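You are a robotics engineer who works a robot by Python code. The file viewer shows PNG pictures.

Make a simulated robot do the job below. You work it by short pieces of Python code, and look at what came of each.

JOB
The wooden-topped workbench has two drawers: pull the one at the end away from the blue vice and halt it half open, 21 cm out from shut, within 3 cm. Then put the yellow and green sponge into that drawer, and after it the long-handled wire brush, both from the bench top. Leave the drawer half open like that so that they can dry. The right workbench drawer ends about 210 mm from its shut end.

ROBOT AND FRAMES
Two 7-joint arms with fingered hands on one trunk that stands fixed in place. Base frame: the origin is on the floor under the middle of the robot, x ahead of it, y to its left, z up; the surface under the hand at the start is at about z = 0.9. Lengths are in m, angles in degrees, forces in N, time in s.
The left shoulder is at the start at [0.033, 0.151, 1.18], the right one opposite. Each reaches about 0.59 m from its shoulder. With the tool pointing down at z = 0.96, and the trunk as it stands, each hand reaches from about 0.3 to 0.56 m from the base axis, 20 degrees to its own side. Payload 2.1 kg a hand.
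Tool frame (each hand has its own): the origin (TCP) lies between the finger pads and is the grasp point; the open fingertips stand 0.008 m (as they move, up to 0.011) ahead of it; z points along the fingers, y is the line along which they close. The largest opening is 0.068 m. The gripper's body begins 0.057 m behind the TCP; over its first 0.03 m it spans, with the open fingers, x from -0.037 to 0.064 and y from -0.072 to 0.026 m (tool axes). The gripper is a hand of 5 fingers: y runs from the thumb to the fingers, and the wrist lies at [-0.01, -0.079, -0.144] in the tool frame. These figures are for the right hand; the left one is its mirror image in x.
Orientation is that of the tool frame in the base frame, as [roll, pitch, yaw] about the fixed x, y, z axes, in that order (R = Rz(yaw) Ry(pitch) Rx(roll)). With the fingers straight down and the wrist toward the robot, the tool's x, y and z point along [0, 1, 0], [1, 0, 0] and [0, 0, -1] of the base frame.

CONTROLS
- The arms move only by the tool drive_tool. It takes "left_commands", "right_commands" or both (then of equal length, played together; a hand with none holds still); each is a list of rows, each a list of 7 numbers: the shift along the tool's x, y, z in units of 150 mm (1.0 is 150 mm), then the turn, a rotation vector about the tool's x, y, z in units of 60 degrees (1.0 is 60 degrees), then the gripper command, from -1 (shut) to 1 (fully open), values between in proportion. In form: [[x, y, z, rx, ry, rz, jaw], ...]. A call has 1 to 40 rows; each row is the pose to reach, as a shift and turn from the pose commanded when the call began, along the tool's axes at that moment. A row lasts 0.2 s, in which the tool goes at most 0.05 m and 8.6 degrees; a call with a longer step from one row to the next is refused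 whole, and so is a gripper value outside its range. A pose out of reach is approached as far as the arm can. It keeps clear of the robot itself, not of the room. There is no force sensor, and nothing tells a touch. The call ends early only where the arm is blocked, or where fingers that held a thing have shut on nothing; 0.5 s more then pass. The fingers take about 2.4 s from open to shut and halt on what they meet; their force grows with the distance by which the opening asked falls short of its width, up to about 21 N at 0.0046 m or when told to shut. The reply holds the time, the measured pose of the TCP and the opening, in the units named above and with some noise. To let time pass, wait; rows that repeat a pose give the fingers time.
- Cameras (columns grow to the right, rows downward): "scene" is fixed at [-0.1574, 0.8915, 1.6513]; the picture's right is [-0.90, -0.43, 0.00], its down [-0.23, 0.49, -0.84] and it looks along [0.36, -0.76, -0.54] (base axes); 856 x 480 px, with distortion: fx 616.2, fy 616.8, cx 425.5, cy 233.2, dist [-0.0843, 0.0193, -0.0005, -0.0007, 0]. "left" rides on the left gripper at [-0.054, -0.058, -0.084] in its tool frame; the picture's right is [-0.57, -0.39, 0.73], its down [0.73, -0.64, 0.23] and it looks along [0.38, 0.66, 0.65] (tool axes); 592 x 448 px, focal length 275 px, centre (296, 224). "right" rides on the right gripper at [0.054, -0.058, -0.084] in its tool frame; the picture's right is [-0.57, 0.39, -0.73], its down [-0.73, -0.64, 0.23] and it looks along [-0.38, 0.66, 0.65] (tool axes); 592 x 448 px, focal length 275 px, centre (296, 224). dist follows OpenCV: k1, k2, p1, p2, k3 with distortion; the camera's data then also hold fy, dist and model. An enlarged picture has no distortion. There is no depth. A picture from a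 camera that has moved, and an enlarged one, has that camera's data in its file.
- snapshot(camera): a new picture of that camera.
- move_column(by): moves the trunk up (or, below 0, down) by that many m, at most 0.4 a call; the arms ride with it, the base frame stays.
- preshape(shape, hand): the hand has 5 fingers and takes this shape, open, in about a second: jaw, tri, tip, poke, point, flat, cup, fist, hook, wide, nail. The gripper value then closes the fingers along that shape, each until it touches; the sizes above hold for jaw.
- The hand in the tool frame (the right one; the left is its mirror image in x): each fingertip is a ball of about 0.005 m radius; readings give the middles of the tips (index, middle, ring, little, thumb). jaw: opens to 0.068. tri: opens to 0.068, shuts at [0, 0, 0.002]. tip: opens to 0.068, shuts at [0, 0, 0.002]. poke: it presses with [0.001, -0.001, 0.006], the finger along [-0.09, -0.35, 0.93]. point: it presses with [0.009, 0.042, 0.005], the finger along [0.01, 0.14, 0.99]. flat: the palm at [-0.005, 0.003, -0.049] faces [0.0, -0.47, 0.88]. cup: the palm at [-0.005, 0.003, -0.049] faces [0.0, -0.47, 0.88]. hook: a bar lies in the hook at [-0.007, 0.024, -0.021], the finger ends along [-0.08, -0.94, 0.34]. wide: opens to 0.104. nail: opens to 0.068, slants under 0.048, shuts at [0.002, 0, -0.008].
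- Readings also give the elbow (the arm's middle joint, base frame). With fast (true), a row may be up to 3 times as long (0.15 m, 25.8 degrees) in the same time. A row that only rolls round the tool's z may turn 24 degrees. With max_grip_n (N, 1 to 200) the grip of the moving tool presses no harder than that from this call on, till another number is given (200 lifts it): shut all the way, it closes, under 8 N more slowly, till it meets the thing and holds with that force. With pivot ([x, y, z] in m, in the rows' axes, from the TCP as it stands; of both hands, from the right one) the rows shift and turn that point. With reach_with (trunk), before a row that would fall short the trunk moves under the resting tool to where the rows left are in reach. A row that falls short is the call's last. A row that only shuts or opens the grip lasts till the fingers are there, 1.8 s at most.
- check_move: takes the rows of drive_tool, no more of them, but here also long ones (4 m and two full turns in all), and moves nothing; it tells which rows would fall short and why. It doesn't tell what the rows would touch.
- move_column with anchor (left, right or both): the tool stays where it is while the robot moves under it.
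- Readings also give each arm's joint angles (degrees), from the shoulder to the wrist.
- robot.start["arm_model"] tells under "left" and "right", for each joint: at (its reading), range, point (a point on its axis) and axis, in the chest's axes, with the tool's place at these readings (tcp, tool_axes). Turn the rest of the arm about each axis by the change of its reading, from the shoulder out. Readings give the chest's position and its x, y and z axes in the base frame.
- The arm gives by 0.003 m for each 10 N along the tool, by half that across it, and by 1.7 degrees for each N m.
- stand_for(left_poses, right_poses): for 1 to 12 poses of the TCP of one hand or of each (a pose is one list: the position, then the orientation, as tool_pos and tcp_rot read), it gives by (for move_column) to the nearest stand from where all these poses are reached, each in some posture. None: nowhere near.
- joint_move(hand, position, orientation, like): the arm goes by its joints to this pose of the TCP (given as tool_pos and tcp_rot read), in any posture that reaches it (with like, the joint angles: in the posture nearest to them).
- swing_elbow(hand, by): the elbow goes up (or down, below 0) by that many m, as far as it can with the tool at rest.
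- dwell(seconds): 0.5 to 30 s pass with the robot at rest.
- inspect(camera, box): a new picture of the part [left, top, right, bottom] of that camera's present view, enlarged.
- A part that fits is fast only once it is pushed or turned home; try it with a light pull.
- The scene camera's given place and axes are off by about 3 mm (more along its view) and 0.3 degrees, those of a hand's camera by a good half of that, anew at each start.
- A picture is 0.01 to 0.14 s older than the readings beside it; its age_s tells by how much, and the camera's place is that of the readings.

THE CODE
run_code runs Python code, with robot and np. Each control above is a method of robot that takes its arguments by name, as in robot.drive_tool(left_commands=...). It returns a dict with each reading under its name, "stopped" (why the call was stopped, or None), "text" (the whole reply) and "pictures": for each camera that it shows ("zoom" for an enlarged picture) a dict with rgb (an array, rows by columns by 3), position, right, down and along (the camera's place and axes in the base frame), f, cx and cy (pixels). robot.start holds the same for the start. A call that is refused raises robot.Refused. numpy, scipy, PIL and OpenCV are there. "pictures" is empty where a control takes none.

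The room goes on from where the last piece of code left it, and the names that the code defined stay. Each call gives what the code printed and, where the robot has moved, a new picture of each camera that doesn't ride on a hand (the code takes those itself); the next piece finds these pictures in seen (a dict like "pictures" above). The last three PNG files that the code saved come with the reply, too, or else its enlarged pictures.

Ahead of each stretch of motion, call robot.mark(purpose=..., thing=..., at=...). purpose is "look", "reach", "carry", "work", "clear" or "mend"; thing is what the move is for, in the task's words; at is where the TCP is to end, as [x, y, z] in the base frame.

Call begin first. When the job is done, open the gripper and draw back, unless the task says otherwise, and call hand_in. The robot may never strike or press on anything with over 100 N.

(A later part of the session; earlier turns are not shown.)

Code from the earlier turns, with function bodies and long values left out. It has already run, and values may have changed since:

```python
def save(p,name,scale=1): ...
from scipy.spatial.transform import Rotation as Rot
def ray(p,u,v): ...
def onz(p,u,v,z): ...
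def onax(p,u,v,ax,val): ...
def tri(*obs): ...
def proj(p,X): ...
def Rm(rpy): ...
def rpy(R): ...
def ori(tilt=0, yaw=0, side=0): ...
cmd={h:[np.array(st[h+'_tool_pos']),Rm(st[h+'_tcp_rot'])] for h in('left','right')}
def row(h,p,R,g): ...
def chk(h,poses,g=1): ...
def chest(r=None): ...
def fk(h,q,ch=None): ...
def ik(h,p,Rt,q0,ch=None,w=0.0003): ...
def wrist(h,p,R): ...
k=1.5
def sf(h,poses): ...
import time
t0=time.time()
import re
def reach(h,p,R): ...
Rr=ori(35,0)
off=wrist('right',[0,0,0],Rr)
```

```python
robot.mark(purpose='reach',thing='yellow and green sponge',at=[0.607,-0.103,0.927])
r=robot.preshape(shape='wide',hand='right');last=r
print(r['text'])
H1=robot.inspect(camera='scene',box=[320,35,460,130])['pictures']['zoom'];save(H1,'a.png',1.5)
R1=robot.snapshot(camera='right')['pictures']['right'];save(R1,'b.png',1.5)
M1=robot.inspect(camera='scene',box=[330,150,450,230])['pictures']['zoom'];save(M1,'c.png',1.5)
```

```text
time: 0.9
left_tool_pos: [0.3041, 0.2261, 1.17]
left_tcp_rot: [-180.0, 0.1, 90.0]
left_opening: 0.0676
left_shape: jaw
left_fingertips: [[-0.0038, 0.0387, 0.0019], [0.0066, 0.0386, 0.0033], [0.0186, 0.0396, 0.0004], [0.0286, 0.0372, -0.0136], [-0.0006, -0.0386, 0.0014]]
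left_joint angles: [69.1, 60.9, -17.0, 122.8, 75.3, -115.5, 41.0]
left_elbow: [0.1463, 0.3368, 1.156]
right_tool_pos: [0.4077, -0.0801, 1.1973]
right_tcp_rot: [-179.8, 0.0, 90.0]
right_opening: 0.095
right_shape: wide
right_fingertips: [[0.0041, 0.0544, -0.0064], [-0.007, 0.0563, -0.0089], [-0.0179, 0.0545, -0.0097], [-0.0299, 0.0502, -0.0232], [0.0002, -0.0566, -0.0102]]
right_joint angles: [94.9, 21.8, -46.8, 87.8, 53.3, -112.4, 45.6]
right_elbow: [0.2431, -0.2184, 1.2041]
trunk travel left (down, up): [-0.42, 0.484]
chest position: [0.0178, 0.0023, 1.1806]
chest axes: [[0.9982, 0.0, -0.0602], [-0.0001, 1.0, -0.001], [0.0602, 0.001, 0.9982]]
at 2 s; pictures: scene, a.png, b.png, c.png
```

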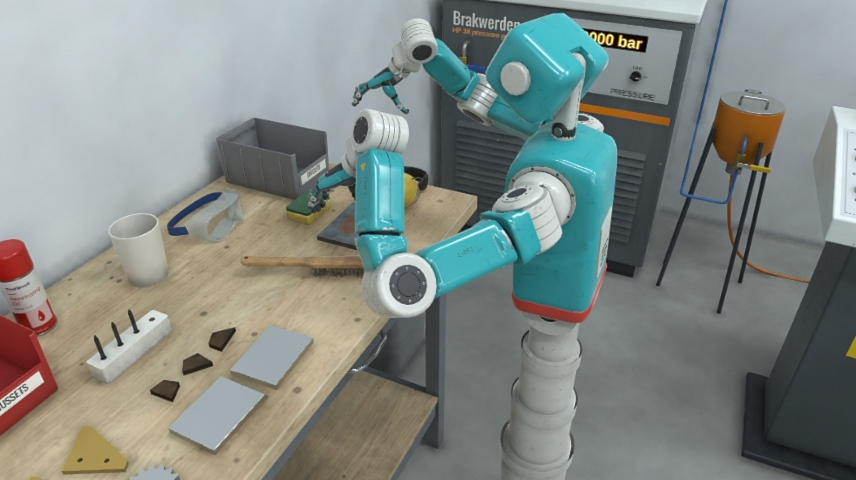

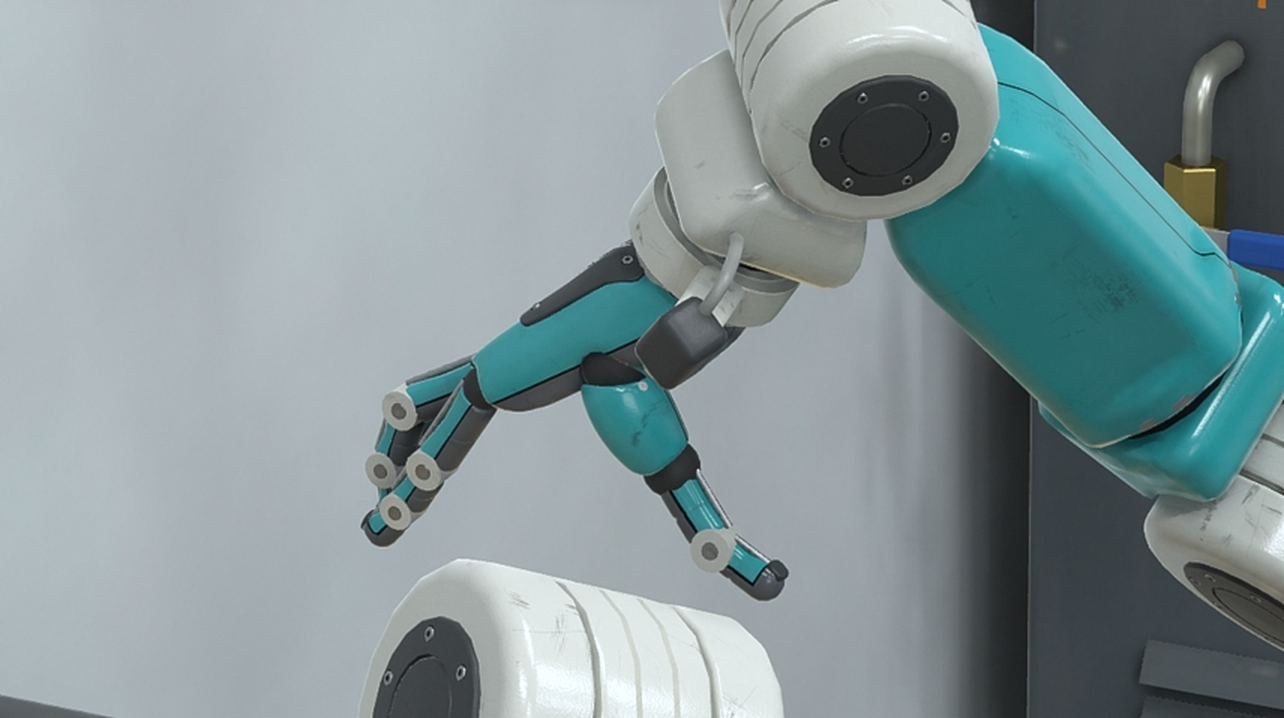

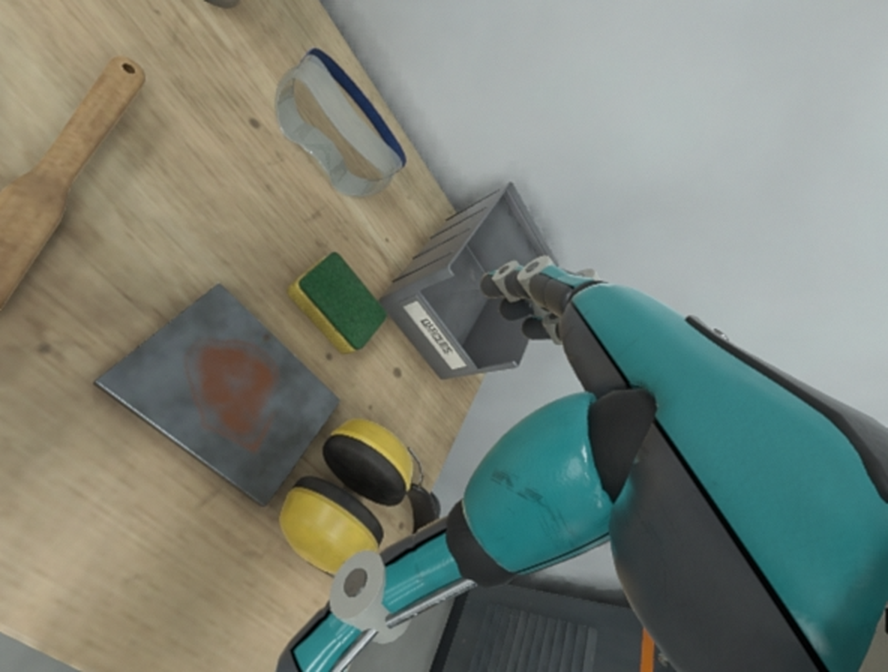

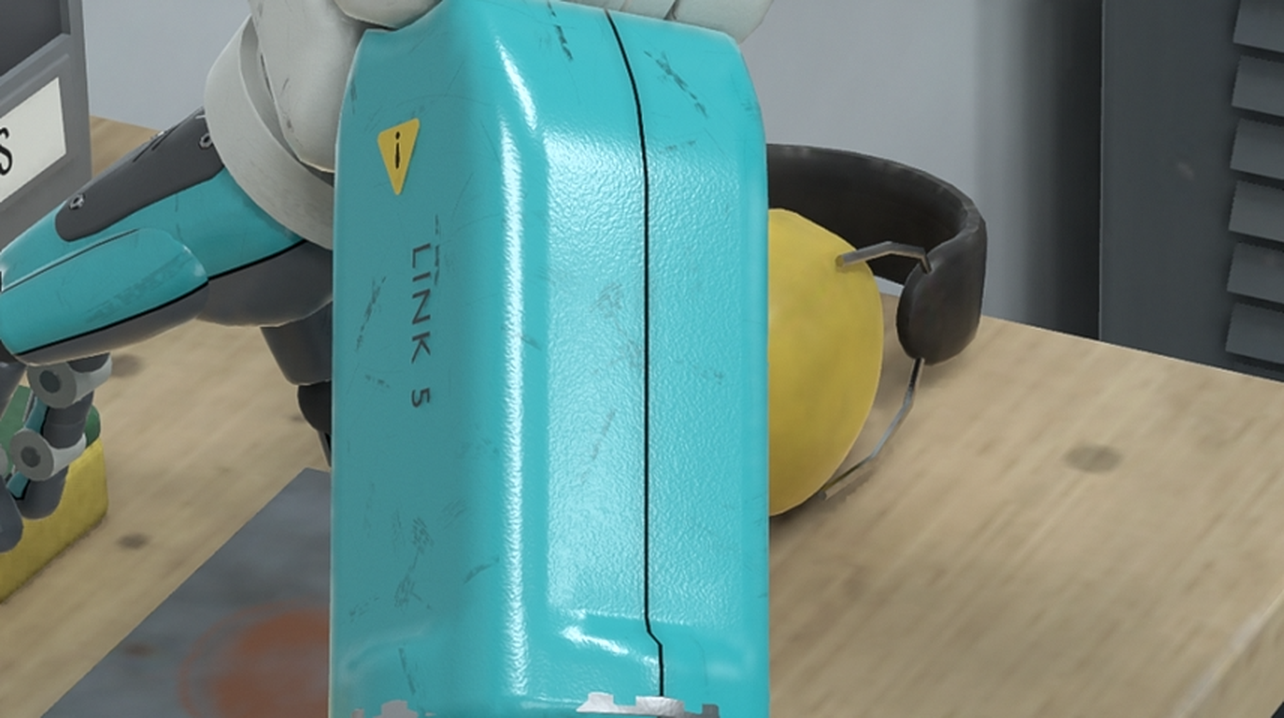

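```python
pR=np.array(last['right_tool_pos']);RR=Rm(last['right_tcp_rot'])
def tl(u,v,x): 
    X=onax(H1,u/1.5,v/1.5,1,pR[1]+x);return RR.T@(X-pR)
for n,u,v,x in[('itip',380,529,.004),('iDIP',396,512,.011),('iPIP',424,472,.012),('iMCP',482,385,.010),('mPIP',398,409,0),('mDIP',381,470,0),('ttip',765,582,0),('tIP',711,551,.007),('tMCP',672,470,0),('tbulge',634,420,0),('tCMC',610,365,0),('palmlow',520,410,.005),('cam',680,345,.054),('wristcap',883,140,.025),('wrist edge',880,220,.025),('flange',715,255,-0.005)]:
    print(n,tl(u,v,x))
print('tri tIP',RR.T@(tri((H1,711/1.5,551/1.5),(R1,357/1.5,582/1.5))[0]-pR))
print('tri iPIP',RR.T@(tri((H1,424/1.5,472/1.5),(R1,535/1.5,265/1.5))[0]-pR))
print('tri iDIP',RR.T@(tri((H1,396/1.5,512/1.5),(R1,506/1.5,270/1.5))[0]-pR))
for t in last['right_fingertips']: print(proj(H1,pR+RR@np.array(t))*1.5,proj(R1,pR+RR@np.array(t))*1.5)
for z in (0.94,0.96,0.98): print('muffs',[onz(R1,u/k,v/k,z) for u,v in[(323,445),(345,420),(385,427),(412,460),(300,478),(281,515)]])
for x in(0.43,0.45): print([onax(M1,u/k,v/k,0,x) for u,v in[(775,208),(775,516),(840,262),(825,493)]])
ZM=robot.inspect(camera='right',box=[160,255,320,385])['pictures']['zoom'];save(ZM,'a.png',1.5)
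```

```text
itip [ 0.004   0.0479 -0.0144]
iDIP [ 0.011   0.0382 -0.023 ]
iPIP [ 0.012   0.0284 -0.0356]
iMCP [ 0.01    0.011  -0.0605]
mPIP [ 0.      0.0425 -0.0463]
mDIP [-0.      0.0489 -0.0289]
ttip [-0.     -0.0627 -0.017 ]
tIP [ 0.007  -0.0513 -0.0258]
tMCP [-0.     -0.0371 -0.0424]
tbulge [-0.     -0.0267 -0.0538]
tCMC [-0.     -0.0205 -0.0671]
palmlow [ 0.005   0.0032 -0.0535]
cam [ 0.054  -0.0697 -0.096 ]
wristcap [ 0.025  -0.1087 -0.141 ]
wrist edge [ 0.025  -0.1078 -0.1223]
flange [-0.005  -0.0483 -0.0973]
tri tIP [ 0.0102 -0.0501 -0.026 ]
tri iPIP [ 0.0175  0.0252 -0.0387]
tri iDIP [ 0.0145  0.0361 -0.0249]
[360.1252 554.633 ] [491.632 283.755]
[375.184  530.3214] [514.8149 302.6221]
[402.0924 514.8272] [530.1488 327.502 ]
[436.0703 453.8125] [576.9816 351.1901]
[743.4078 603.946 ] [320.963  654.3023]
muffs [array([ 0.4875, -0.1754,  0.94  ]), array([ 0.5194, -0.1789,  0.94  ]), array([ 0.5451, -0.2203,  0.94  ]), array([ 0.5412, -0.27  ,  0.94  ]), array([ 0.4537, -0.1758,  0.94  ]), array([ 0.4232, -0.181 ,  0.94  ])]
muffs [array([ 0.4793, -0.1665,  0.96  ]), array([ 0.5093, -0.1698,  0.96  ]), array([ 0.5335, -0.2088,  0.96  ]), array([ 0.5298, -0.2556,  0.96  ]), array([ 0.4474, -0.1669,  0.96  ]), array([ 0.4188, -0.1719,  0.96  ])]
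muffs [array([ 0.4711, -0.1577,  0.98  ]), array([ 0.4992, -0.1608,  0.98  ]), array([ 0.5219, -0.1974,  0.98  ]), array([ 0.5185, -0.2413,  0.98  ]), array([ 0.4412, -0.1581,  0.98  ]), array([ 0.4144, -0.1627,  0.98  ])]
[array([ 0.43  , -0.2315,  0.9955]), array([ 0.43  , -0.2279,  0.9057]), array([ 0.43  , -0.268 ,  0.9624]), array([ 0.43  , -0.2572,  0.8973])]
[array([ 0.45  , -0.2697,  0.9732]), array([ 0.45  , -0.266 ,  0.8803]), array([ 0.45  , -0.3075,  0.939 ]), array([ 0.45  , -0.2963,  0.8716])]
at 2 s; pictures: a.png
```

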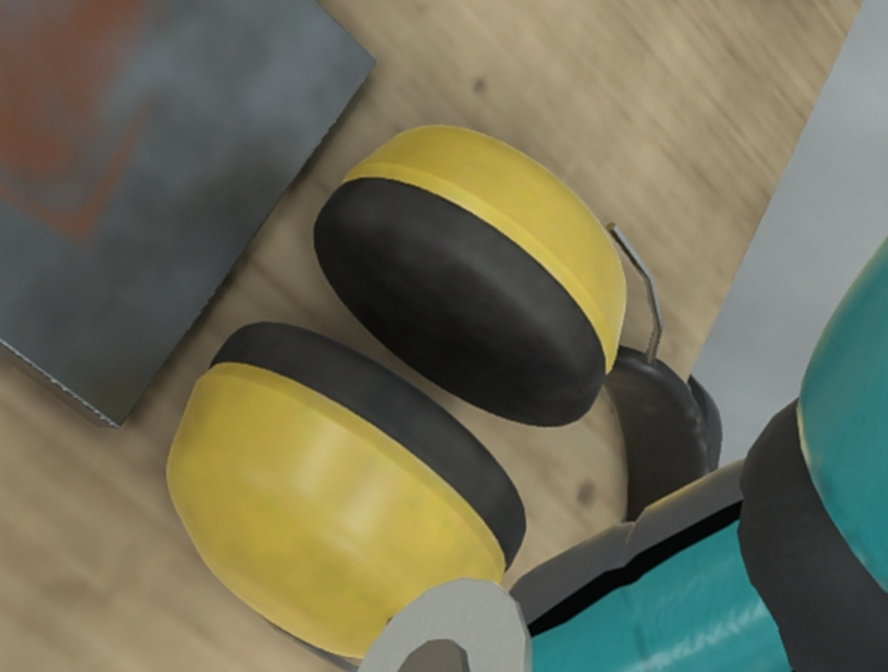

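```python
from scipy.interpolate import CubicSpline, PchipInterpolator
def ori2(tau,psi,rho): return ori(tau,psi)@Rot.from_euler('y',rho,degrees=True).as_matrix()
def seg(a,b,r,n=6): return [(np.array(a)*(1-t)+np.array(b)*t,r) for t in np.linspace(0,1,n)]
def hand_model(s=0.25):
    J=np.array([[0.004,0.038,0.002],[-0.007,0.039,0.003],[-0.018,0.039,0],[-0.028,0.038,-0.013],[0,-0.039,0.001]])
    W=np.array([[0.0041,0.057,-0.008],[-0.007,0.058,-0.010],[-0.0179,0.057,-0.011],[-0.0299,0.052,-0.025],[0.0002,-0.0566,-0.0102]])
    T=J*(1-s)+W*s
    M=np.array([[0.006,0.018,-0.053],[-0.007,0.02,-0.053],[-0.019,0.018,-0.055],[-0.031,0.014,-0.058]])
    body=[]
    for i in range(4):
        mid=(T[i]+M[i])/2+np.array([0,0.006,-0.003])
        body+=seg(M[i],mid,0.006)+seg(mid,T[i],0.005)
    body+=seg([0,-0.014,-0.06],T[4],0.0055,10)+[(np.array([0,-0.019,-0.045]),0.013)]
    for x in(0.005,-0.012,-0.028): body+=seg([x,0.012,-0.057],[x*0.8,-0.03,-0.08],0.011)
    body+=[(np.array([-0.01,-0.042,-0.095]),0.027),(np.array([0.054,-0.06,-0.088]),0.014)]
    return T,body
def sdbox(P,c,h):
    d=np.abs(P-c)-h;return np.linalg.norm(np.maximum(d,0),axis=-1)+np.minimum(d.max(axis=-1),0)
spc=np.array([0.615,-0.103,0.924]);sph=np.array([0.032,0.046,0.0165])
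sh=np.array([0.062,-0.15,0.978])
T,body=hand_model(0.25);BP=np.array([b[0] for b in body]);BR=np.array([b[1] for b in body])
res=[]
for tau in range(12,31,2):
  for psi in range(-35,36,5):
    for rho in range(-45,50,5):
      Rr=ori2(tau,psi,rho);Tw=T@Rr.T
      p=np.zeros(3);p[2]=0.9145-Tw[4,2];p[1]=-0.103-(Tw[4,1]+Tw[1,1])/2
      w=wrist('right',p,Rr);dx=np.sqrt(0.419**2-(w[1]-sh[1])**2-(w[2]-sh[2])**2);p[0]=sh[0]+dx-w[0]
      B=BP@Rr.T+p
      cl=(sdbox(B,spc,sph)-BR).min();pl=(sdbox(B,np.array([0.48,-0.095,0.913]),np.array([0.06,0.078,0.006]))-BR).min()
      dep=np.sort(0.9405-(Tw[:3,2]+p[2]))[1]
      if cl>-0.002 and pl>0.004 and dep>0: res.append((min(dep,cl*2+0.002),tau,psi,rho,p.copy(),cl,dep,wrist('right',p,Rr),Tw[:3]+p))
res.sort(key=lambda r:-r[0])
for r_ in res[:25]: print(r_[1:4],r_[4],'cl %.4f dep %.4f'%r_[5:7],r_[7],r_[8][:,0],r_[8][:,2])
```

```text
at 2 s; pictures: none, as the robot has not moved
```

```python
def search(s,Lmax=0.419,thz=0.9145,ys=(-0.085,-0.103,-0.12)):
  T,body=hand_model(s);BP=np.array([b[0] for b in body]);BR=np.array([b[1] for b in body])
  res=[]
  for tau in range(8,31,2):
   for psi in range(-45,46,5):
    for rho in range(-55,60,5):
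      if psi*rho>0 and False: continue
      Rr=ori2(tau,psi,rho);Tw=T@Rr.T;B0=BP@Rr.T
      for yc in ys:
        p=np.zeros(3);p[2]=thz-Tw[4,2];p[1]=yc-(Tw[4,1]+Tw[1,1])/2
        if max(abs(Tw[[4,1,2],1]+p[1]+0.103))>0.038: continue
        w=wrist('right',p,Rr);dx=np.sqrt(Lmax**2-(w[1]-sh[1])**2-(w[2]-sh[2])**2);p[0]=sh[0]+dx-w[0]
        B=B0+p
        d=(sdbox(B,spc,sph)-BR);cl=d.min();pl=(sdbox(B,np.array([0.48,-0.095,0.913]),np.array([0.06,0.078,0.006]))-BR).min()
        dep=np.sort(0.9405-(Tw[:3,2]+p[2]))[1]
        if pl>0.002 and dep>0: res.append((min(dep,cl),tau,psi,rho,p.copy(),cl,dep,wrist('right',p,Rr),Tw[:3]+p,d.argmin()))
  res.sort(key=lambda r:-r[0])
  for r_ in res[:8]: print(r_[1:4],r_[4],'cl %.4f dep %.4f'%r_[5:7],r_[7],r_[8][:,0],r_[8][:,2],r_[9])
for s in(0,0.3,0.6,1): print(s);search(s)
```

```text
0
(12, -45, -50) [ 0.4292 -0.1005  0.9232] cl 0.1074 dep 0.0058 [0.4333 0.0423 1.0048] [0.4569 0.4509 0.446 ] [0.9269 0.9347 0.9448] 59
(12, -45, -55) [ 0.4202 -0.1007  0.9232] cl 0.1134 dep 0.0053 [0.4316 0.0467 0.9955] [0.4476 0.442  0.4377] [0.9267 0.9352 0.9457] 59
(12, -40, -55) [ 0.4327 -0.1004  0.9232] cl 0.1037 dep 0.0053 [0.4312 0.0473 0.9955] [0.4623 0.4571 0.453 ] [0.9267 0.9352 0.9457] 59
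(14, -45, -50) [ 0.4303 -0.1006  0.9246] cl 0.1074 dep 0.0032 [0.4324 0.0442 1.0027] [0.4579 0.4517 0.4465] [0.9295 0.9373 0.9474] 59
(14, -45, -55) [ 0.4211 -0.1007  0.9245] cl 0.1134 dep 0.0027 [0.4307 0.0484 0.9935] [0.4484 0.4426 0.4381] [0.9294 0.9378 0.9482] 59
(16, -45, -50) [ 0.4314 -0.1006  0.9259] cl 0.1074 dep 0.0006 [0.4316 0.0461 1.0004] [0.4588 0.4524 0.447 ] [0.9322 0.9399 0.9499] 59
(16, -45, -55) [ 0.422  -0.1008  0.9258] cl 0.1134 dep 0.0001 [0.43   0.05   0.9913] [0.4491 0.4431 0.4383] [0.932  0.9404 0.9507] 59
(22, -15, 30) [ 0.6141 -0.0827  0.9299] cl -0.0048 dep 0.0016 [ 0.4792 -0.13    1.0113] [0.6492 0.6501 0.6483] [0.9444 0.9389 0.9362] 34
0.3
(12, -45, -50) [ 0.4304 -0.1027  0.9223] cl 0.1049 dep 0.0031 [0.4345 0.0401 1.0039] [0.4634 0.4578 0.4524] [0.929  0.9374 0.947 ] 5
(12, -45, -55) [ 0.4214 -0.1029  0.9224] cl 0.1121 dep 0.0027 [0.4328 0.0444 0.9948] [0.4543 0.4491 0.4443] [0.9288 0.9378 0.9479] 59
(12, -40, -55) [ 0.434  -0.1029  0.9224] cl 0.0998 dep 0.0027 [0.4325 0.0449 0.9948] [0.4692 0.4644 0.4598] [0.9288 0.9378 0.9479] 5
(14, -45, -50) [ 0.4315 -0.1028  0.9238] cl 0.1045 dep 0.0001 [0.4336 0.042  1.0019] [0.4643 0.4585 0.4529] [0.932  0.9404 0.9499] 5
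(20, -25, 30) [ 0.6172 -0.0994  0.9277] cl -0.0042 dep 0.0001 [ 0.4787 -0.1238  1.0132] [0.6548 0.6533 0.6496] [0.9453 0.9404 0.9371] 34
(20, -20, 30) [ 0.6141 -0.0813  0.9277] cl -0.0042 dep 0.0001 [ 0.4783 -0.1177  1.0132] [0.6528 0.6522 0.6494] [0.9453 0.9404 0.9371] 34
(20, -20, 30) [ 0.6151 -0.0993  0.9277] cl -0.0042 dep 0.0001 [ 0.4793 -0.1357  1.0132] [0.6538 0.6532 0.6504] [0.9453 0.9404 0.9371] 34
(20, -15, 30) [ 0.6111 -0.0812  0.9277] cl -0.0042 dep 0.0001 [ 0.479  -0.1293  1.0132] [0.6506 0.6509 0.649 ] [0.9453 0.9404 0.9371] 34
0.6
(10, -45, -55) [ 0.4216 -0.1051  0.92  ] cl 0.1092 dep 0.0034 [0.4348 0.0404 0.9957] [0.4601 0.4556 0.4506] [0.9275 0.9371 0.9468] 5
(10, -40, -55) [ 0.4341 -0.1052  0.92  ] cl 0.0964 dep 0.0034 [0.4345 0.0409 0.9957] [0.4751 0.4709 0.4661] [0.9275 0.9371 0.9468] 5
(12, -45, -55) [ 0.4226 -0.1052  0.9217] cl 0.1087 dep 0.0000 [0.434  0.0421 0.9941] [0.4609 0.4562 0.4509] [0.931  0.9405 0.9501] 5
(12, -40, -55) [ 0.4354 -0.1053  0.9217] cl 0.0957 dep 0.0000 [0.4338 0.0425 0.9941] [0.4761 0.4717 0.4666] [0.931  0.9405 0.9501] 5
(18, -25, 45) [ 0.6214 -0.0974  0.9259] cl -0.0038 dep 0.0005 [ 0.4808 -0.152   0.9916] [0.6624 0.6618 0.6593] [0.9466 0.94   0.9337] 46
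(18, -30, 40) [ 0.623  -0.0979  0.9256] cl -0.0039 dep 0.0001 [ 0.48  -0.131  1.   ] [0.6624 0.6605 0.6567] [0.9462 0.9404 0.9348] 33
(18, -30, 45) [ 0.6255 -0.0977  0.9259] cl -0.0041 dep 0.0005 [ 0.4807 -0.1398  0.9916] [0.6647 0.6633 0.66  ] [0.9466 0.94   0.9337] 57
(18, -25, 40) [ 0.6199 -0.0976  0.9256] cl -0.0053 dep 0.0001 [ 0.4804 -0.1431  1.    ] [0.6611 0.66   0.657 ] [0.9462 0.9404 0.9348] 47
1
(14, -25, 40) [ 0.6148 -0.095   0.9205] cl -0.0052 dep 0.0029 [ 0.4802 -0.1429  1.0022] [0.6622 0.6602 0.6569] [0.9428 0.9376 0.9313] 32
(14, -20, 40) [ 0.6102 -0.0947  0.9205] cl -0.0054 dep 0.0029 [ 0.4803 -0.154   1.0022] [0.6595 0.6583 0.6558] [0.9428 0.9376 0.9313] 47
(16, -20, 55) [ 0.6131 -0.0934  0.9243] cl -0.0058 dep 0.0002 [ 0.4801 -0.1767  0.9741] [0.6611 0.6613 0.6601] [0.9477 0.9403 0.932 ] 31
(14, -20, 30) [ 0.6058 -0.0958  0.9195] cl -0.0059 dep 0.0019 [ 0.479  -0.1355  1.0166] [0.6556 0.6537 0.6505] [0.942  0.9386 0.9339] 34
(14, -25, 35) [ 0.6119 -0.0956  0.92  ] cl -0.0064 dep 0.0024 [ 0.4795 -0.134   1.0098] [0.6596 0.6572 0.6535] [0.9424 0.9381 0.9325] 33
(14, -20, 35) [ 0.6084 -0.0952  0.92  ] cl -0.0064 dep 0.0024 [ 0.4798 -0.145   1.0098] [0.6579 0.6564 0.6534] [0.9424 0.9381 0.9325] 33
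(14, -25, 45) [ 0.617  -0.0945  0.9211] cl -0.0066 dep 0.0034 [ 0.4807 -0.1512  0.9939] [0.664  0.6624 0.6595] [0.9431 0.9371 0.9301] 71
(14, -25, 30) [ 0.6083 -0.0962  0.9195] cl -0.0070 dep 0.0019 [ 0.4785 -0.1247  1.0166] [0.6562 0.6535 0.6494] [0.942  0.9386 0.9339] 34
at 2 s; pictures: none, as the robot has not moved
```

```python
grip={'left':1.0,'right':1.0}
def plan(h,wps,v=0.035,w=7.0,n=None,ease=True,start=None):
    # wps: list of (p,R,g); returns list of (p,R,g)
    p0,R0_=start or cmd[h]
    P=[np.array(p0)]+[np.array(q[0],float) for q in wps];Rs=[R0_]+[q[1] for q in wps];G=[grip[h]]
    for q in wps: G.append(q[2] if len(q)>2 else G[-1])
    d=[max(np.linalg.norm(P[i+1]-P[i])/v,np.degrees(Rot.from_matrix(Rs[i].T@Rs[i+1]).magnitude())/w,1e-3) for i in range(len(P)-1)]
    s=np.r_[0,np.cumsum(d)]
    Rmid=Rs[len(Rs)//2]
    fp=PchipInterpolator(s,np.array(P));fr=PchipInterpolator(s,np.array([Rot.from_matrix(Rmid.T@R_).as_rotvec() for R_ in Rs]))
    N=n or max(2,int(np.ceil(s[-1]*(1.2 if ease else 1))))
    while True:
        t=np.linspace(0,1,201);sp=np.minimum(1,np.minimum(t,1-t)/0.2+0.25) if ease else np.ones(201)
        c=np.r_[0,np.cumsum((sp[1:]+sp[:-1])/2)];c/=c[-1]
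        ss=np.interp(np.arange(N+1)/N,t,c)*s[-1]
        out=[(fp(x),Rmid@Rot.from_rotvec(fr(x)).as_matrix(),float(np.interp(x,s,G))) for x in ss]
        ok=all(np.linalg.norm(out[i+1][0]-out[i][0])<0.048 and np.degrees(Rot.from_matrix(out[i][1].T@out[i+1][1]).magnitude())<8.2 for i in range(N))
        if ok or n: return out[1:]
        N+=1
def rows(h,pl): return [[float(x) for x in row(h,*q)] for q in pl]
def check(**pl):
    return robot.check_move(**{h+'_commands':rows(h,p) for h,p in pl.items()})['text']
def show(r):
    for k_ in('stopped','time','left_tool_pos','left_tcp_rot','left_opening','left_joint angles','left_elbow','right_tool_pos','right_tcp_rot','right_opening','right_joint angles','right_elbow','chest position'):
        print(k_,r.get(k_))
def meas(h,r=None):
    r=r or last;return [np.array(r[h+'_tool_pos']),Rm(r[h+'_tcp_rot'])]
def go(**pl):
    global last
    r=robot.drive_tool(**{h+'_commands':rows(h,p) for h,p in pl.items() if h in cmd},**{k_:v for k_,v in pl.items() if k_ not in cmd});last=r
    for h,p in pl.items():
        if h not in cmd: continue
        cmd[h]=[np.array(p[-1][0]),p[-1][1]];grip[h]=p[-1][2]
        m=meas(h);print(h,'err',m[0]-cmd[h][0],round(np.degrees(Rot.from_matrix(m[1].T@cmd[h][1]).magnitude()),2))
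    if r['stopped'] or 'short' in r['text']: print(r['text'])
    return r
def sim(h,pl,step=2,ch=None):
    q=np.array(last[h+'_joint angles'])
    for i,a in enumerate(pl):
        q,e,er=ik(h,a[0],a[1],q,ch)
        if i%step==0 or i==len(pl)-1: print(i,a[0],q.round(0),round(e,3),round(er,1),'elbow',fk(h,q,ch)[2][3].round(3))
Rh=ori(58,-15);Rs1=ori2(20,-25,30)
plL=plan('left',[([0.285,0.28,1.08],ori(12,-12)),([0.225,0.27,0.985],ori(32,-18)),([0.21,0.2,0.92],Rh)])
plR=plan('right',[([0.56,-0.10,1.205],Rs1,0.45)],n=len(plL))
print(len(plL));print(check(left=plL,right=plR));sim('left',plL);sim('right',plR)
```

```text
13
every row is in reach
left fingertips at the last pose, as now bent (base frame): [[0.229, 0.19, 0.951], [0.233, 0.2, 0.951], [0.233, 0.212, 0.953], [0.224, 0.224, 0.958], [0.19, 0.205, 0.886]]
right fingertips at the last pose, as now bent (base frame): [[0.601, -0.123, 1.234], [0.6, -0.133, 1.23], [0.597, -0.144, 1.227], [0.583, -0.157, 1.231], [0.505, -0.083, 1.195]]
0 [0.3039 0.2363 1.1583] [  61.   65.  -13.  123.   75. -109.   37.] 0.0 0.0 elbow [0.129 0.347 1.149]
2 [0.2947 0.2713 1.1117] [  22.   56.   26.  128.   69. -104.   14.] 0.0 0.0 elbow [0.091 0.339 1.079]
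4 [0.2753 0.2795 1.0598] [  2.  36.  45. 134.  66. -96.  -7.] 0.0 0.0 elbow [0.048 0.296 1.014]
6 [0.2365 0.274  1.0061] [-13.  12.  58. 136.  75. -86. -35.] 0.0 0.0 elbow [-0.011  0.219  0.975]
8 [0.2193 0.2615 0.9658] [-16.  -5.  62. 129.  85. -80. -61.] 0.0 0.0 elbow [-0.03   0.157  0.969]
10 [0.2116 0.2283 0.9345] [-17. -19.  62. 121.  95. -80. -85.] 0.0 0.0 elbow [-0.029  0.102  0.975]
12 [0.21 0.2  0.92] [ -23.  -23.   53.  114.  107.  -74. -101.] 0.0 0.0 elbow [-0.047  0.085  0.986]
0 [ 0.4136 -0.0813  1.198 ] [  95.   21.  -47.   85.   52. -110.   45.] 0.0 0.0 elbow [ 0.242 -0.212  1.203]
2 [ 0.4377 -0.0844  1.1991] [  94.   21.  -47.   81.   48. -103.   45.] 0.0 0.0 elbow [ 0.243 -0.212  1.2  ]
4 [ 0.4641 -0.0878  1.2004] [ 93.  21. -46.  76.  45. -95.  47.] 0.0 0.0 elbow [ 0.243 -0.211  1.196]
6 [ 0.4905 -0.0911  1.2017] [ 92.  20. -46.  71.  41. -87.  48.] 0.0 0.0 elbow [ 0.245 -0.207  1.194]
8 [ 0.5169 -0.0945  1.2029] [ 92.  18. -45.  64.  37. -78.  50.] 0.0 0.0 elbow [ 0.246 -0.2    1.193]
10 [ 0.5433 -0.0979  1.2042] [ 92.  15. -45.  55.  34. -69.  53.] 0.0 0.0 elbow [ 0.248 -0.19   1.194]
12 [ 0.56  -0.1    1.205] [ 93.  13. -45.  47.  32. -62.  54.] 0.0 0.0 elbow [ 0.25  -0.18   1.197]
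at 2 s; pictures: scene
```

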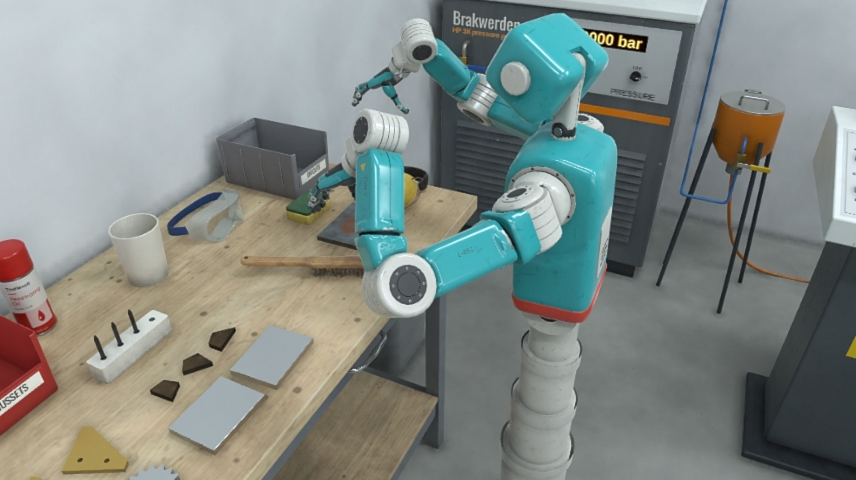

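```python
robot.mark(purpose='reach',thing='yellow and green sponge (right hand); left hand on its way to the drawer handle',at=[0.616,-0.10,0.93])
r=go(left=plL,right=plR);show(r)
L2=robot.snapshot(camera='left')['pictures']['left'];save(L2,'a.png',1.5)
R2=robot.snapshot(camera='right')['pictures']['right'];save(R2,'b.png',1.5)
S2=robot.snapshot(camera='scene')['pictures']['scene'];save(S2,'c.png',2)
st2=r
```

```text
left err [-0.0013  0.     -0.0006] 0.0
right err [-0.0026 -0.0008  0.0026] 0.27
stopped None
time 6.1
left_tool_pos [0.2087, 0.2, 0.9194]
left_tcp_rot [122.0, 0.0, 75.0]
left_opening 0.0676
left_joint angles [49.6, 69.5, -141.0, 114.4, 85.7, 96.6, -38.7]
left_elbow [0.0845, 0.3481, 1.1015]
right_tool_pos [0.5574, -0.1008, 1.2076]
right_tcp_rot [156.9, -28.0, 76.3]
right_opening 0.0742
right_joint angles [92.6, 15.4, -46.5, 52.8, 33.1, -63.9, 56.4]
right_elbow [0.2488, -0.1874, 1.1957]
chest position [0.0175, 0.0003, 1.181]
at 6 s; pictures: scene, a.png, b.png, c.png
```

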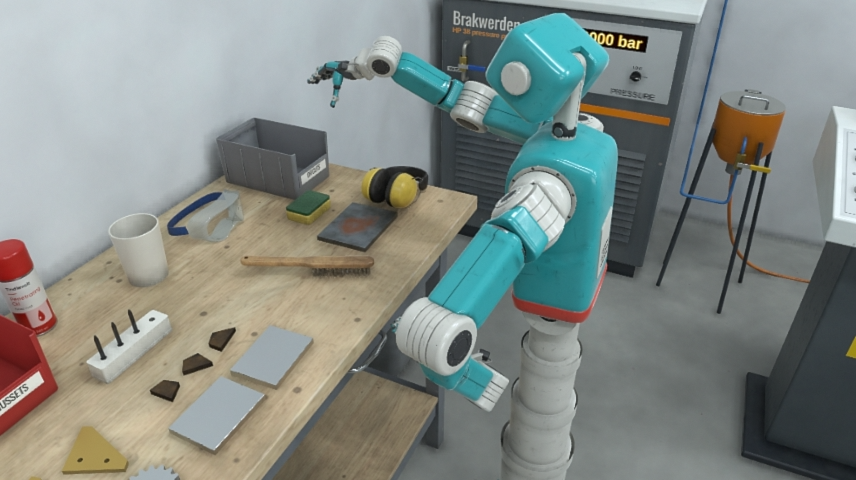

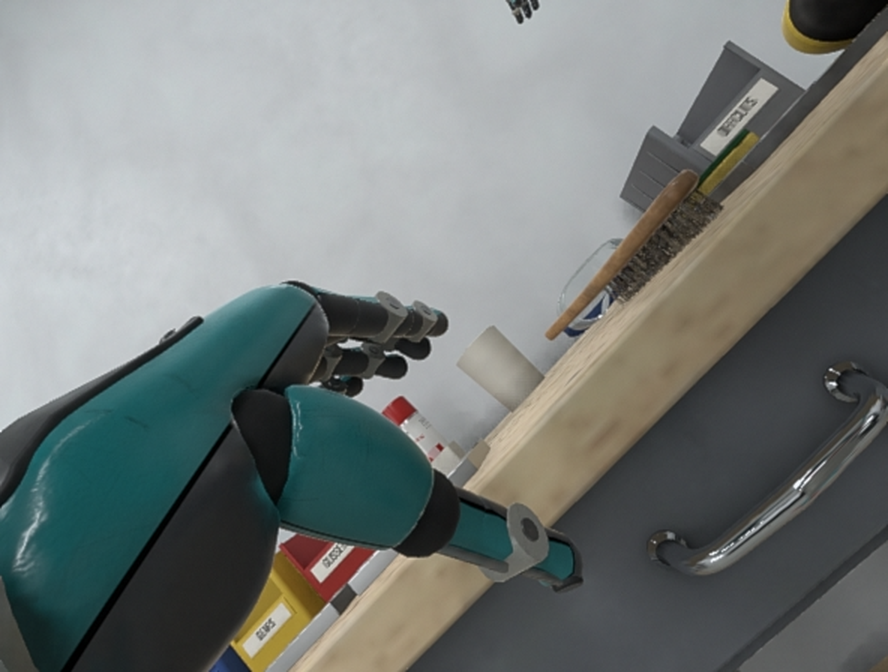

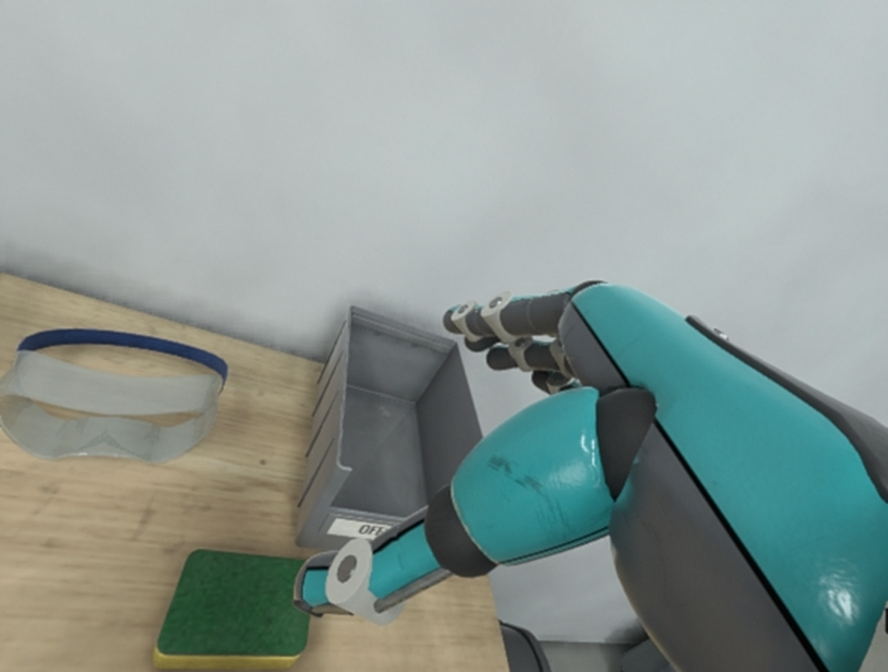

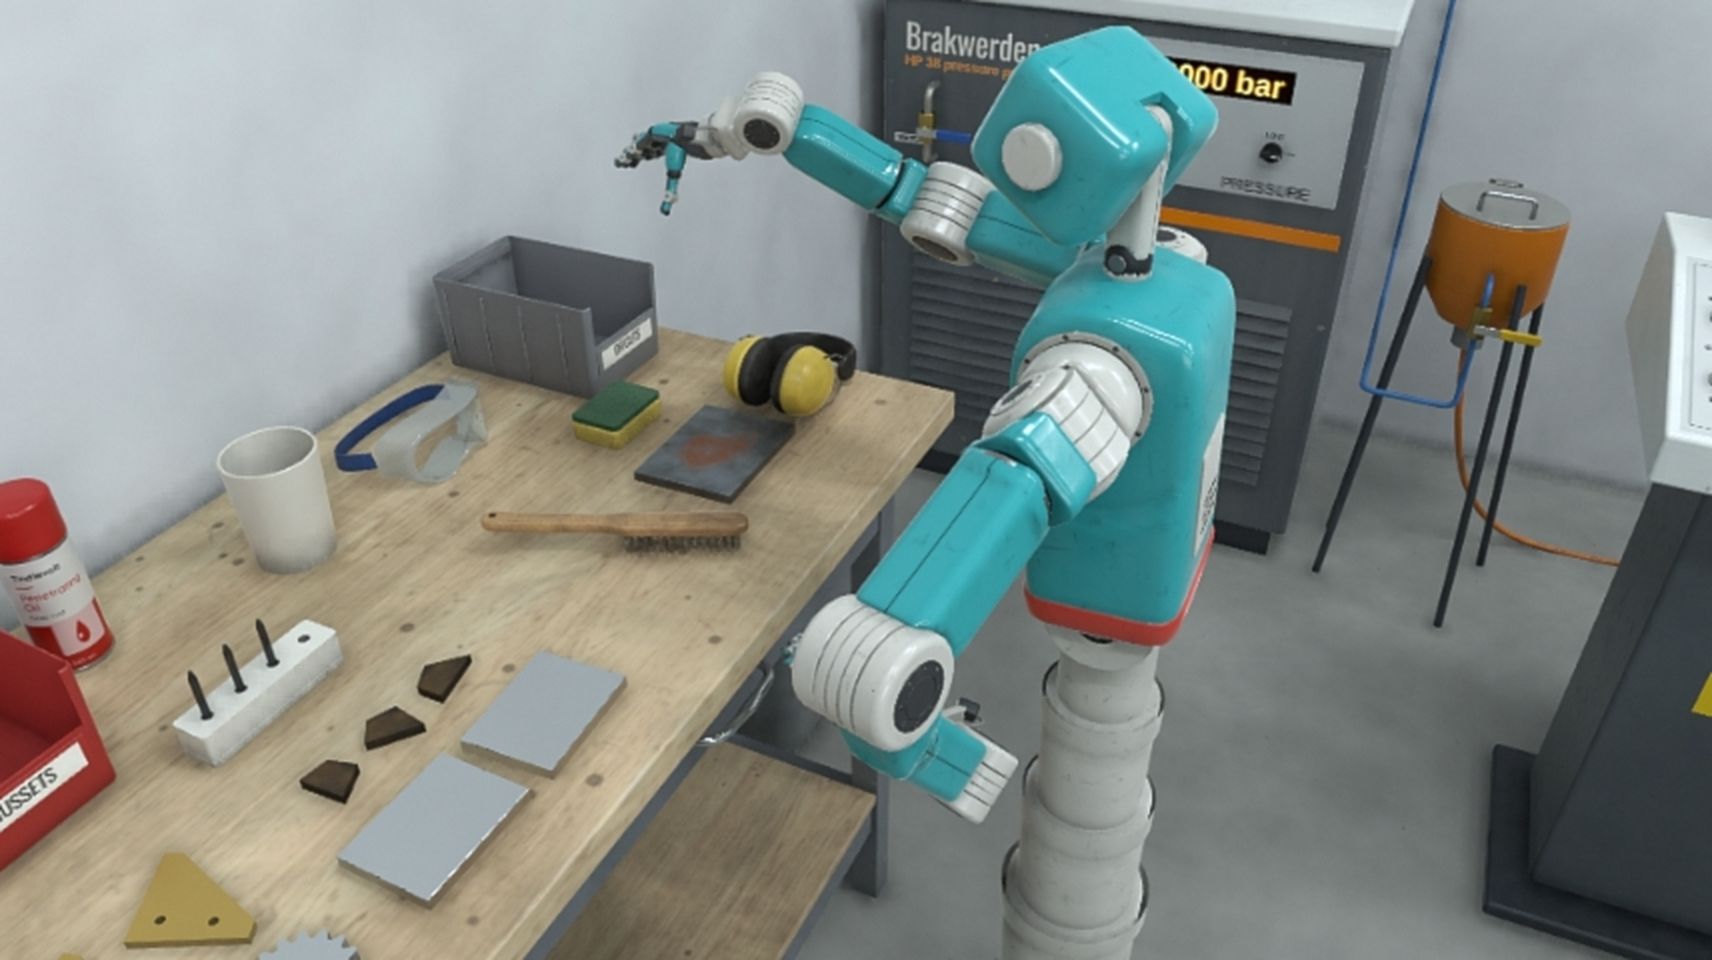

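```python
ZH2=robot.inspect(camera='left',box=[392,230,592,400])['pictures']['zoom'];save(ZH2,'a.png',1.5)
ZS2=robot.inspect(camera='scene',box=[275,155,435,255])['pictures']['zoom'];save(ZS2,'b.png',1.5)
ZR2=robot.inspect(camera='right',box=[85,345,225,448])['pictures']['zoom'];save(ZR2,'c.png',1.5)
ZHand2=robot.inspect(camera='scene',box=[295,45,395,115])['pictures']['zoom']
ZB2=robot.inspect(camera='scene',box=[230,225,390,305])['pictures']['zoom']
ZLB2=robot.inspect(camera='left',box=[340,60,540,240])['pictures']['zoom']
ch=(np.array([0.047,0,0.98]),Rot.from_euler('y',10,degrees=True).as_matrix())
sim('right',[([0.56,-0.1,1.005],Rs1),([0.6,-0.1,0.97],Rs1),([0.613,-0.1,0.93],Rs1)],1,ch)
```

```text
0 [0.56, -0.1, 1.005] [ 95.  19. -45.  67.  31. -72.  61.] 0.0 0.0 elbow [ 0.274 -0.208  0.978]
1 [0.6, -0.1, 0.97] [ 96.  12. -46.  44.  31. -56.  55.] 0.0 0.0 elbow [ 0.28  -0.178  0.981]
2 [0.613, -0.1, 0.93] [ 93.   9. -47.  36.  30. -47.  54.] 0.0 0.0 elbow [ 0.281 -0.167  0.97 ]
at 6 s; pictures: a.png, b.png, c.png
```

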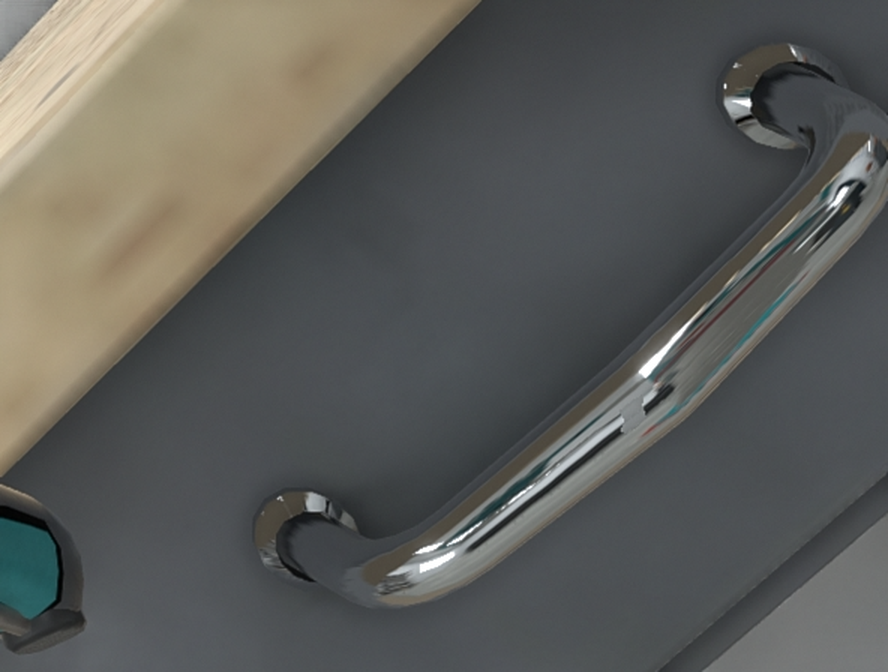

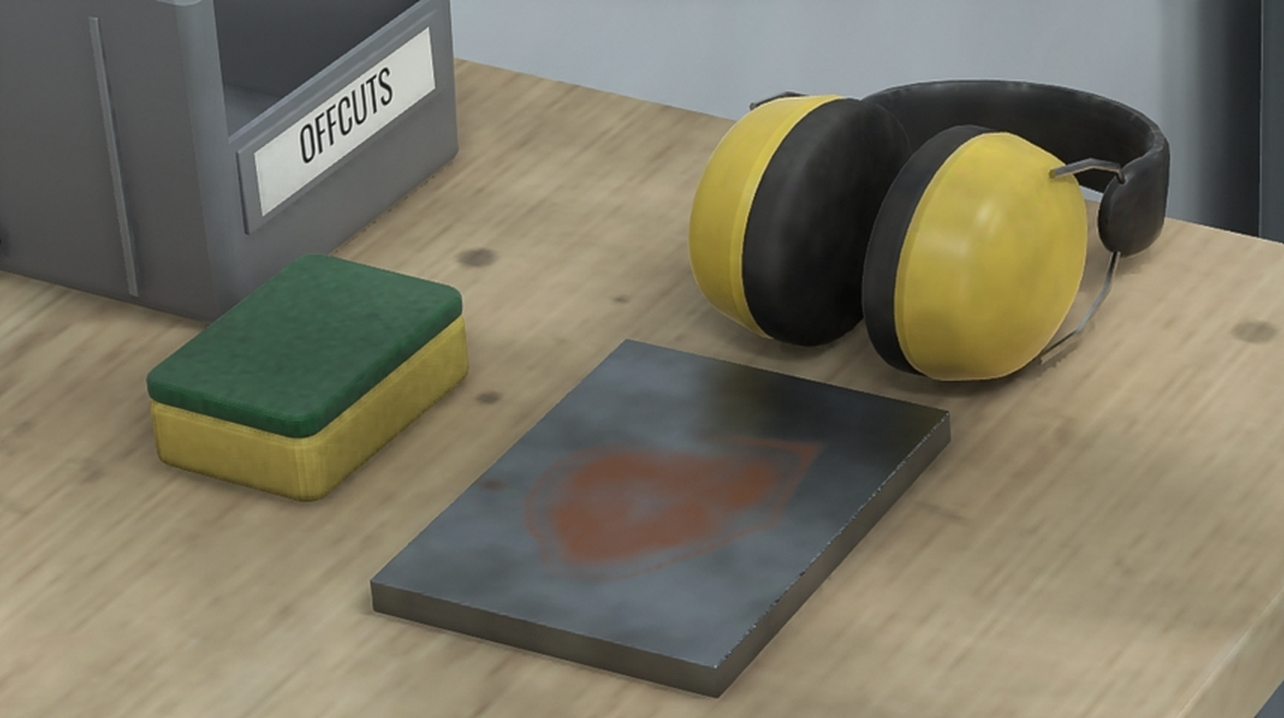

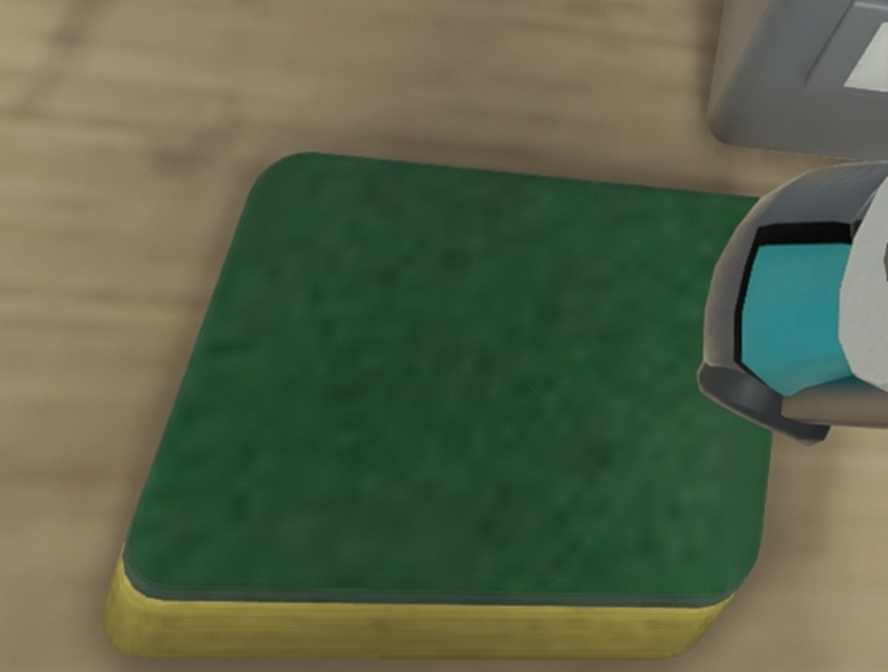

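```python
r=robot.swing_elbow(hand='right',by=0.06);last=r;show(r)
r=robot.move_column(by=-0.21);last=r;print(r['text'])
L3=robot.snapshot(camera='left')['pictures']['left'];save(L3,'a.png',1.5)
R3=robot.snapshot(camera='right')['pictures']['right'];save(R3,'b.png',1.5)
S3=robot.snapshot(camera='scene')['pictures']['scene'];save(S3,'c.png',2)
st3=r
```

```text
stopped None
time 7.7
left_tool_pos [0.209, 0.1997, 0.9192]
left_tcp_rot [122.0, 0.0, 74.9]
left_opening 0.0676
left_joint angles [49.8, 69.4, -141.1, 114.3, 85.9, 96.6, -38.7]
left_elbow [0.0851, 0.351, 1.1033]
right_tool_pos [0.5573, -0.1022, 1.2057]
right_tcp_rot [157.0, -27.9, 76.1]
right_opening 0.0742
right_joint angles [115.2, 21.4, -102.8, 53.0, 70.4, -45.0, 74.9]
right_elbow [0.232, -0.2053, 1.2543]
chest position [0.0175, 0.0004, 1.1806]
time: 10.9
left_tool_pos: [0.2083, 0.1996, 0.7097]
left_tcp_rot: [122.1, 0.1, 74.9]
left_opening: 0.0676
left_shape: jaw
left_fingertips: [[-0.0038, 0.0387, 0.0019], [0.0066, 0.0386, 0.0033], [0.0186, 0.0396, 0.0004], [0.0286, 0.0372, -0.0136], [-0.0006, -0.0386, 0.0014]]
left_joint angles: [4.4, 76.7, -86.1, 115.6, 73.6, 84.9, -37.5]
left_elbow: [0.0481, 0.3571, 0.8938]
right_tool_pos: [0.557, -0.1013, 0.9965]
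right_tcp_rot: [157.0, -28.1, 76.3]
right_opening: 0.0742
right_shape: wide
right_fingertips: [[0.0039, 0.0408, 0.0005], [-0.0075, 0.0419, 0.0], [-0.018, 0.0429, -0.0023], [-0.0284, 0.0401, -0.0151], [-0.0004, -0.0426, -0.001]]
right_joint angles: [96.7, 22.0, -49.5, 68.1, 34.8, -70.6, 63.5]
right_elbow: [0.2651, -0.2159, 0.9766]
trunk travel left (down, up): [-0.21, 0.694]
chest position: [0.0409, 0.0004, 0.9704]
chest axes: [[0.9863, -0.0002, -0.1652], [0.0, 1.0, -0.0009], [0.1652, 0.0009, 0.9863]]
at 11 s; pictures: scene, a.png, b.png, c.png
```

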